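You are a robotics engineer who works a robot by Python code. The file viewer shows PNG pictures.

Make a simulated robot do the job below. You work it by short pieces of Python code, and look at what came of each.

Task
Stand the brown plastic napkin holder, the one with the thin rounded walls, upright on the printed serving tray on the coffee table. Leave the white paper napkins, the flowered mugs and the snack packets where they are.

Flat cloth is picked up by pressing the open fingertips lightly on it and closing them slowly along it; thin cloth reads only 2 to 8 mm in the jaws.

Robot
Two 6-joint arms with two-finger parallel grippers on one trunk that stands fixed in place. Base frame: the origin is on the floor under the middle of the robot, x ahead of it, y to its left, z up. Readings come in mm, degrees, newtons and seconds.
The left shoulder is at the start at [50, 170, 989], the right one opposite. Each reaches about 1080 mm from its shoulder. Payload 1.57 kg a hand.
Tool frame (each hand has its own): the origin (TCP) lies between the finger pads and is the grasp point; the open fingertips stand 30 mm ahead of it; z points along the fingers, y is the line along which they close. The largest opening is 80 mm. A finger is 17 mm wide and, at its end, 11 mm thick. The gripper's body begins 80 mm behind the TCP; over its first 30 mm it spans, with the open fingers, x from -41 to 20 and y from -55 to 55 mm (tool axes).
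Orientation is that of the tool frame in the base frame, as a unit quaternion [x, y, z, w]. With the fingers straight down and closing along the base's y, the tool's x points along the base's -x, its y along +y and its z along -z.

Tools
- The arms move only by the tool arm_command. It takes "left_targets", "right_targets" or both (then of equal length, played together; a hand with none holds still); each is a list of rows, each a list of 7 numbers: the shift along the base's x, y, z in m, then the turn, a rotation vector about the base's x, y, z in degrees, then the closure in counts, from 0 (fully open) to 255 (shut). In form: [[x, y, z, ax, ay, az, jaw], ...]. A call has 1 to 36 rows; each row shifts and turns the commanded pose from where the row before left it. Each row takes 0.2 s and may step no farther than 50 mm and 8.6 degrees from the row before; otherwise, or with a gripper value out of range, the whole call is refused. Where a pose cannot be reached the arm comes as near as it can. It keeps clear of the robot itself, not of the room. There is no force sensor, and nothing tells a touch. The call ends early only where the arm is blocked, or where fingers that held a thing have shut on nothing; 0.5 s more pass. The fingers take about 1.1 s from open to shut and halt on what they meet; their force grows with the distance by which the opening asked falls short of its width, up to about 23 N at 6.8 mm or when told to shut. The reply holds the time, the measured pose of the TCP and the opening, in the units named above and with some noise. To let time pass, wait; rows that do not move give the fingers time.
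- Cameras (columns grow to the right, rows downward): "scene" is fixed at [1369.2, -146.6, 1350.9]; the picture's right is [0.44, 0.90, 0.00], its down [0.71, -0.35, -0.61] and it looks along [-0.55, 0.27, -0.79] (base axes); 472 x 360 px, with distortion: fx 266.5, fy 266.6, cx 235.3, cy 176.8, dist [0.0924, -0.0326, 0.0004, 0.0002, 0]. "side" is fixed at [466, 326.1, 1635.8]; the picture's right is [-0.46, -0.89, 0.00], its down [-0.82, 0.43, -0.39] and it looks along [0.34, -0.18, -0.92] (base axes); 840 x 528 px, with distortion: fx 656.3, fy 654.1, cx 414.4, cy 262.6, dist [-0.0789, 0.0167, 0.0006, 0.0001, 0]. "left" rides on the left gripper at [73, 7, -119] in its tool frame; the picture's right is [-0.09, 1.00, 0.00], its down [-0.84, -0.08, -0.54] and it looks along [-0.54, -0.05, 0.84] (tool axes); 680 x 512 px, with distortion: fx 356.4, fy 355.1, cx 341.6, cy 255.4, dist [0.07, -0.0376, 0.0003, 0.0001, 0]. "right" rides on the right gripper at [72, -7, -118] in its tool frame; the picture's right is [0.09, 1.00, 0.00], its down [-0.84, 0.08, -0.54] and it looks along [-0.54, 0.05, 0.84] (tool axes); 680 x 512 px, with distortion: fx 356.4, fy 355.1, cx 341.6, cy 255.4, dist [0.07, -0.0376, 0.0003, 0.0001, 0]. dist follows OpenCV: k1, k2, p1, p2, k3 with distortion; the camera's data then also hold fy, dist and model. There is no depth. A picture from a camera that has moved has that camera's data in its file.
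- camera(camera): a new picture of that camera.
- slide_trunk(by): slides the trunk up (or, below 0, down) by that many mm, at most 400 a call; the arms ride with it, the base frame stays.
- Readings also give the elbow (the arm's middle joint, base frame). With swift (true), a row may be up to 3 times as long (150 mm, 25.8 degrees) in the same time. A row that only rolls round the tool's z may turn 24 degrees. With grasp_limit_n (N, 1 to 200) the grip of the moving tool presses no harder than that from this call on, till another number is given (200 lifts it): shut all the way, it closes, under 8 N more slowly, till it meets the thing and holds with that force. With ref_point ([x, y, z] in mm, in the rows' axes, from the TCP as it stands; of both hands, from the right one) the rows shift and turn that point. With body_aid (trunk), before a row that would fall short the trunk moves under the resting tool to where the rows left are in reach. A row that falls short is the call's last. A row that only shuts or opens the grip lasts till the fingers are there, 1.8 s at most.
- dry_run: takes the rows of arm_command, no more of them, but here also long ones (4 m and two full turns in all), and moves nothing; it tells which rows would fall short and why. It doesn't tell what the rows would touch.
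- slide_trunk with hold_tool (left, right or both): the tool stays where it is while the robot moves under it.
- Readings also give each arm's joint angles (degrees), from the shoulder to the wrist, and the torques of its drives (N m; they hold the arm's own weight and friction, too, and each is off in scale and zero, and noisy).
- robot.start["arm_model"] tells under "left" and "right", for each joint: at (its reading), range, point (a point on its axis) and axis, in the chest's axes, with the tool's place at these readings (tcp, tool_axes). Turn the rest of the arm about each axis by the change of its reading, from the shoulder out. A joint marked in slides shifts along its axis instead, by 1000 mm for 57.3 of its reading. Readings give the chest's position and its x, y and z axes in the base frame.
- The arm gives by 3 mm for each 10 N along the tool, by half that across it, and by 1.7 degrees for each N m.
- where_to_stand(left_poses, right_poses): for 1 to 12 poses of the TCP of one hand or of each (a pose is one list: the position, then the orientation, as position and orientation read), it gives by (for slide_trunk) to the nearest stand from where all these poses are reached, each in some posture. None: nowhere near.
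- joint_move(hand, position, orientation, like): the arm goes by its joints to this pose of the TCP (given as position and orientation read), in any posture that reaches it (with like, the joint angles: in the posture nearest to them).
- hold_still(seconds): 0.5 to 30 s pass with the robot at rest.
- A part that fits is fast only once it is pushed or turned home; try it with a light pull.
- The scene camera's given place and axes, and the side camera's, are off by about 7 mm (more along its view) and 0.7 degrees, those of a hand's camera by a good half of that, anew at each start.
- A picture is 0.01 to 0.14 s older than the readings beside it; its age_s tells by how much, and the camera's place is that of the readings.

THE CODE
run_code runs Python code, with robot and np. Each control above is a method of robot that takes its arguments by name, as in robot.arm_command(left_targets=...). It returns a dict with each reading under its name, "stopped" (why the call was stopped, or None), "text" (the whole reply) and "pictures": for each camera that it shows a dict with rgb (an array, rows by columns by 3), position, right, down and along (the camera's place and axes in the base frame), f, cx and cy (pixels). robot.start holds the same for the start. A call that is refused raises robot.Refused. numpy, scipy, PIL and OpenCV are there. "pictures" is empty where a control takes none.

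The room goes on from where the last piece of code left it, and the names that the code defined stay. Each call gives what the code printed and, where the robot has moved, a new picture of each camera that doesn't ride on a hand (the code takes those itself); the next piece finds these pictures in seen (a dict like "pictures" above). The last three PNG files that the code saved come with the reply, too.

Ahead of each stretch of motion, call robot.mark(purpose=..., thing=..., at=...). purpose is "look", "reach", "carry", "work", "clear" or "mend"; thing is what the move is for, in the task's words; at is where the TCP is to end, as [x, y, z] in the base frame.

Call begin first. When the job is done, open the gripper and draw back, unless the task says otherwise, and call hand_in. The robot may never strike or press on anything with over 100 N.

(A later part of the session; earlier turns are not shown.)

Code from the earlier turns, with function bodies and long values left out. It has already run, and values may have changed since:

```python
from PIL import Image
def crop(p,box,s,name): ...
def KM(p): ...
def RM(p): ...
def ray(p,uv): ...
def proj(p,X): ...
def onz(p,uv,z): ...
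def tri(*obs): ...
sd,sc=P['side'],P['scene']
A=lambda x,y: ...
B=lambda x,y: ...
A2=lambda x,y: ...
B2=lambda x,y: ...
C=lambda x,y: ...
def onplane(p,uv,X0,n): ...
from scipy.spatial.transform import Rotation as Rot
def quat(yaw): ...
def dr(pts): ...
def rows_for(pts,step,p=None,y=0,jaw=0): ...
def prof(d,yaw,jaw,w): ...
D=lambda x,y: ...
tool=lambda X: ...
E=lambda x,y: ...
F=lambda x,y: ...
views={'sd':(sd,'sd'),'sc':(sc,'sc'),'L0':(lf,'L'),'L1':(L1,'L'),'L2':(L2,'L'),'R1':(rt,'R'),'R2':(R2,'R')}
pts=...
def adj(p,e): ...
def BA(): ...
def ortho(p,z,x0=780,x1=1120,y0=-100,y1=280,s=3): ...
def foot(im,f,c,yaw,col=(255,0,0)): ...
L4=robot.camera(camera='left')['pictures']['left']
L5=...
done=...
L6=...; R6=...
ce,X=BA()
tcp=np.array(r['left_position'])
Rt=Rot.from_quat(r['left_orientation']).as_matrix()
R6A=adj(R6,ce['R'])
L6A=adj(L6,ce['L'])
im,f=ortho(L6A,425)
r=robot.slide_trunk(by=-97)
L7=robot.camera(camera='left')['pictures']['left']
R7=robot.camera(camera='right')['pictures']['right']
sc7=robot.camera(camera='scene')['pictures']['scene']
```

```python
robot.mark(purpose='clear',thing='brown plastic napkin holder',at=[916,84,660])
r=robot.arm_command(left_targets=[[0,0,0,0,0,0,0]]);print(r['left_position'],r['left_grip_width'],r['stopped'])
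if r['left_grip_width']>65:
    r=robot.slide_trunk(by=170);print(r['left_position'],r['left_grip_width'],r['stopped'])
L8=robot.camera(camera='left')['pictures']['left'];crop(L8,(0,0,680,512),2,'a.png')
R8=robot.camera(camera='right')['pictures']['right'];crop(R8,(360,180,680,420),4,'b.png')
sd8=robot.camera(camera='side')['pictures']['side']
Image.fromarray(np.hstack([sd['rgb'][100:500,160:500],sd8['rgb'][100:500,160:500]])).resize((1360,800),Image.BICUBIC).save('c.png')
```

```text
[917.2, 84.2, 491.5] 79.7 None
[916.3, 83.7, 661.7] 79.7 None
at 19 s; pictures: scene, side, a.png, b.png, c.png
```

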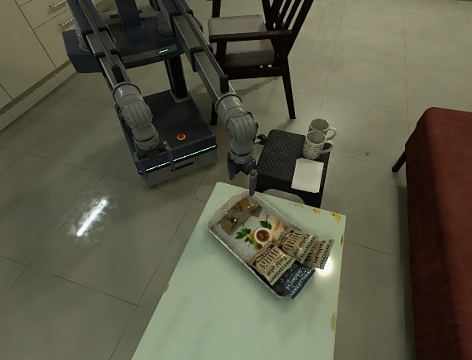

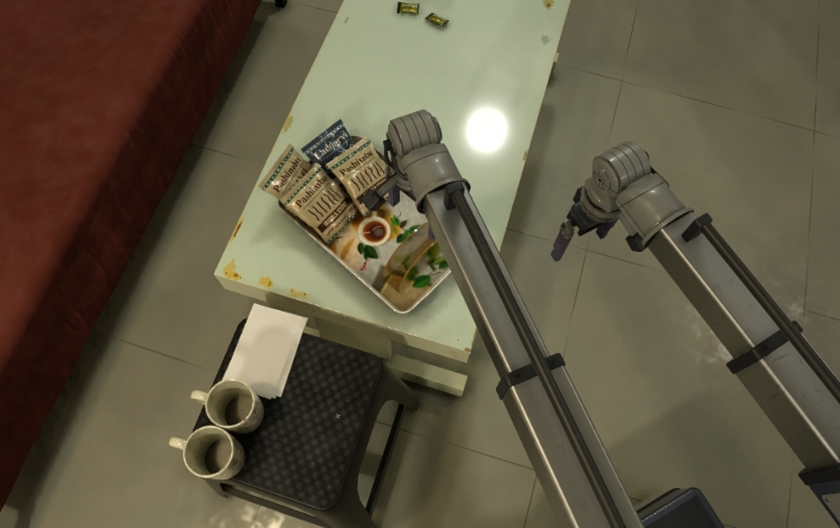

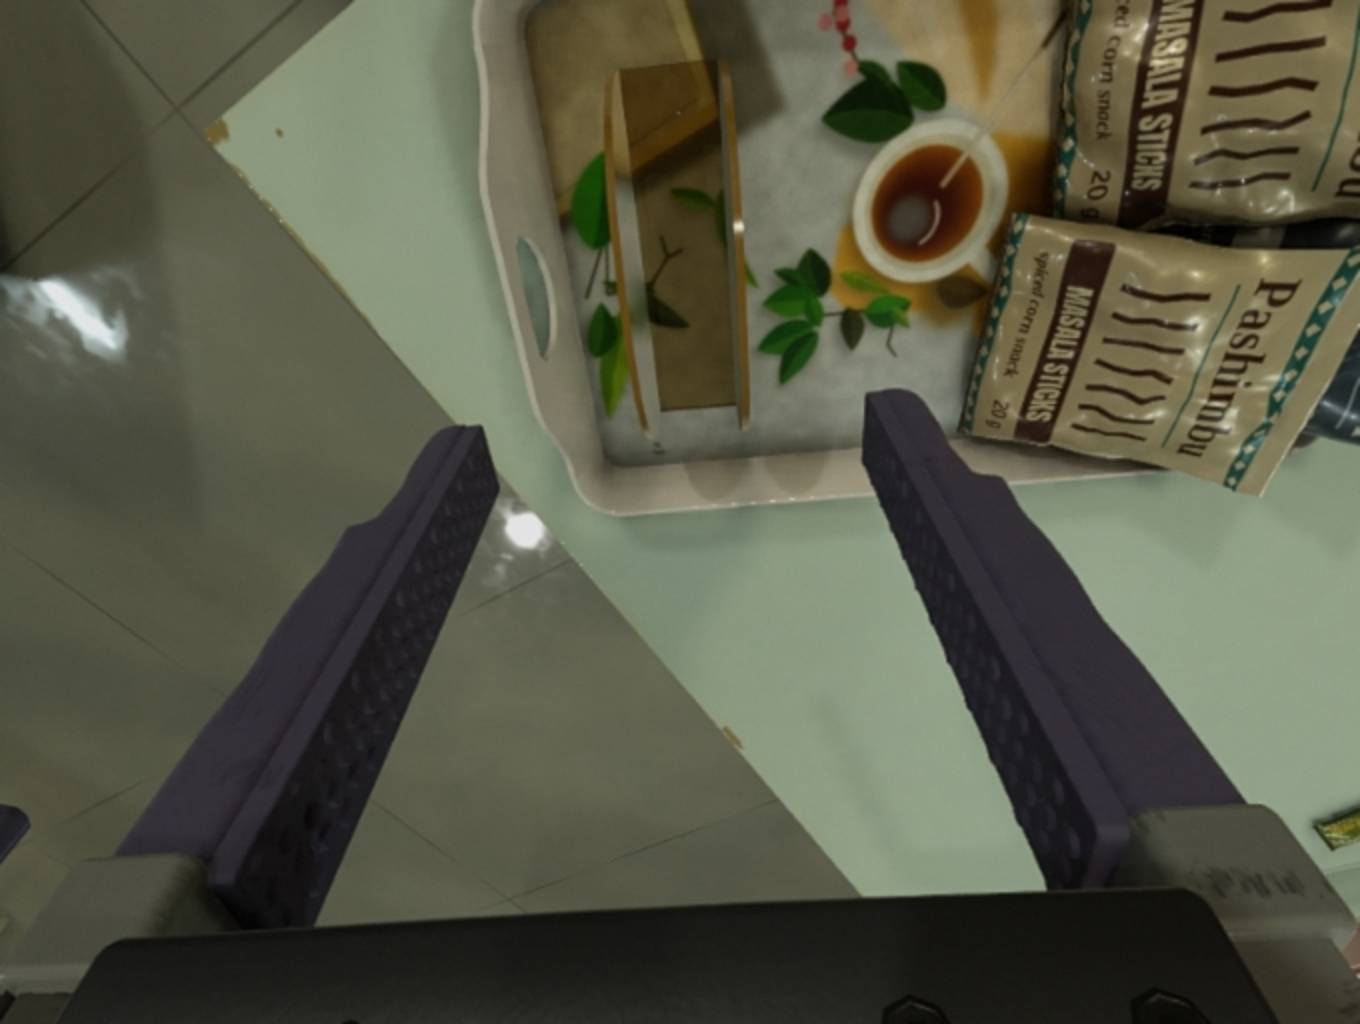

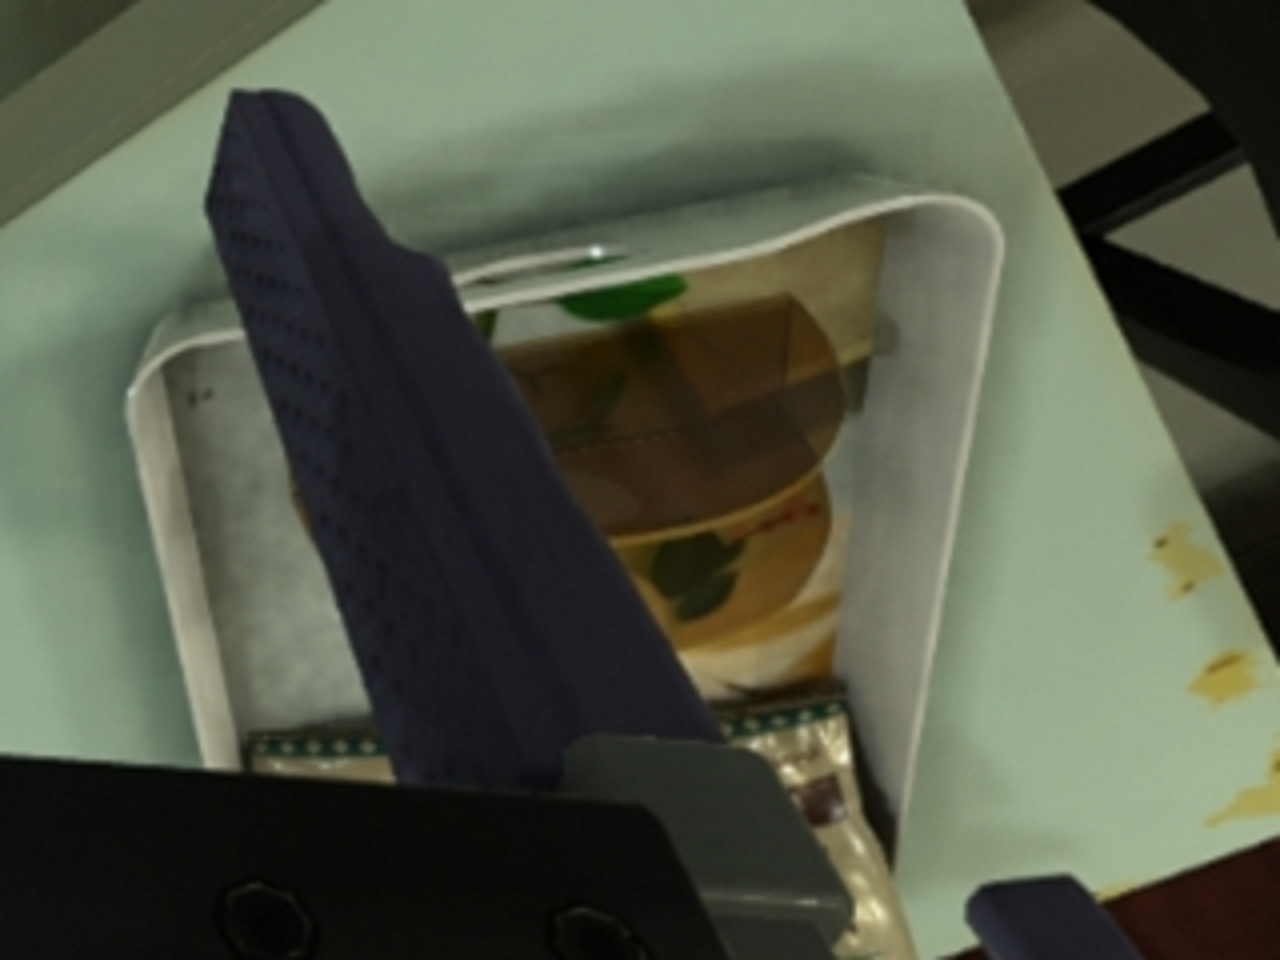

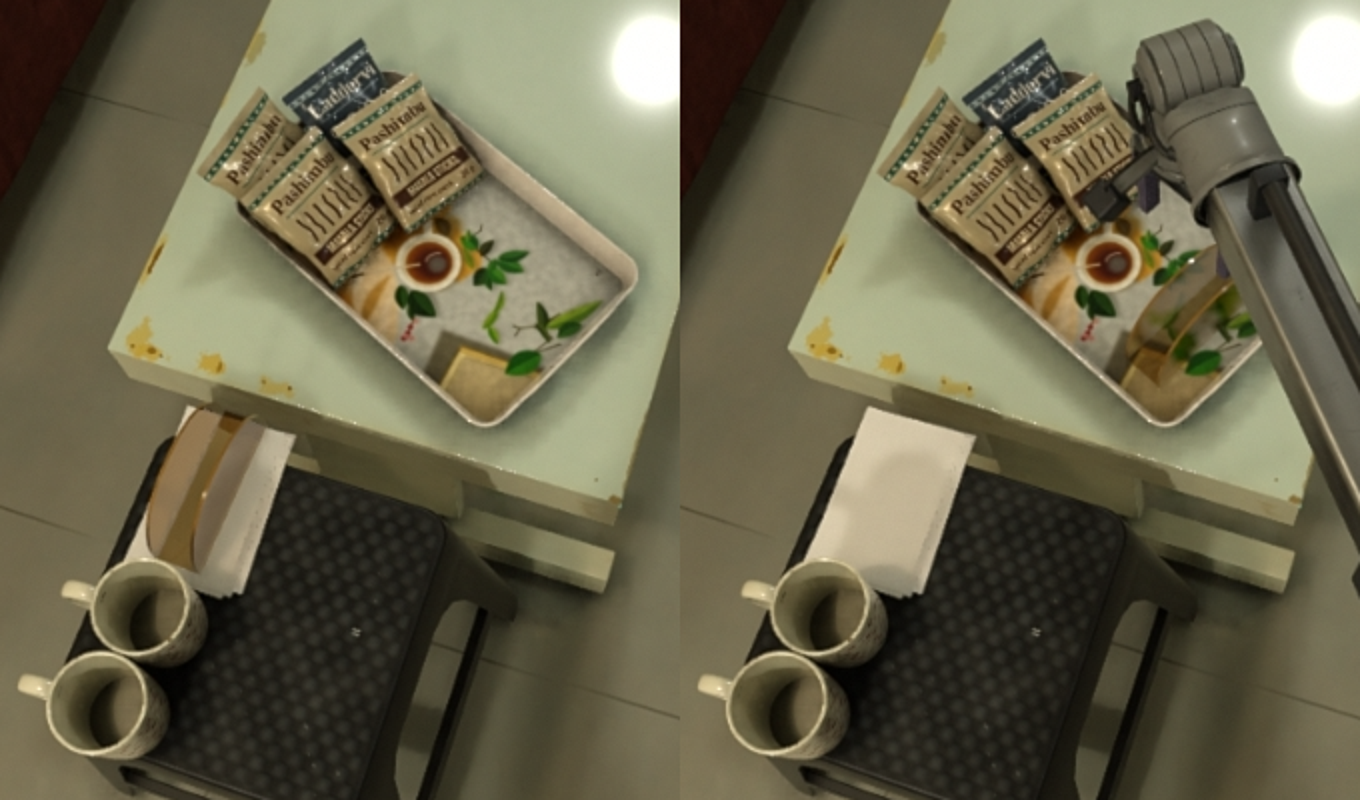

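Request:
hand_in()

```text
Handed in.
```

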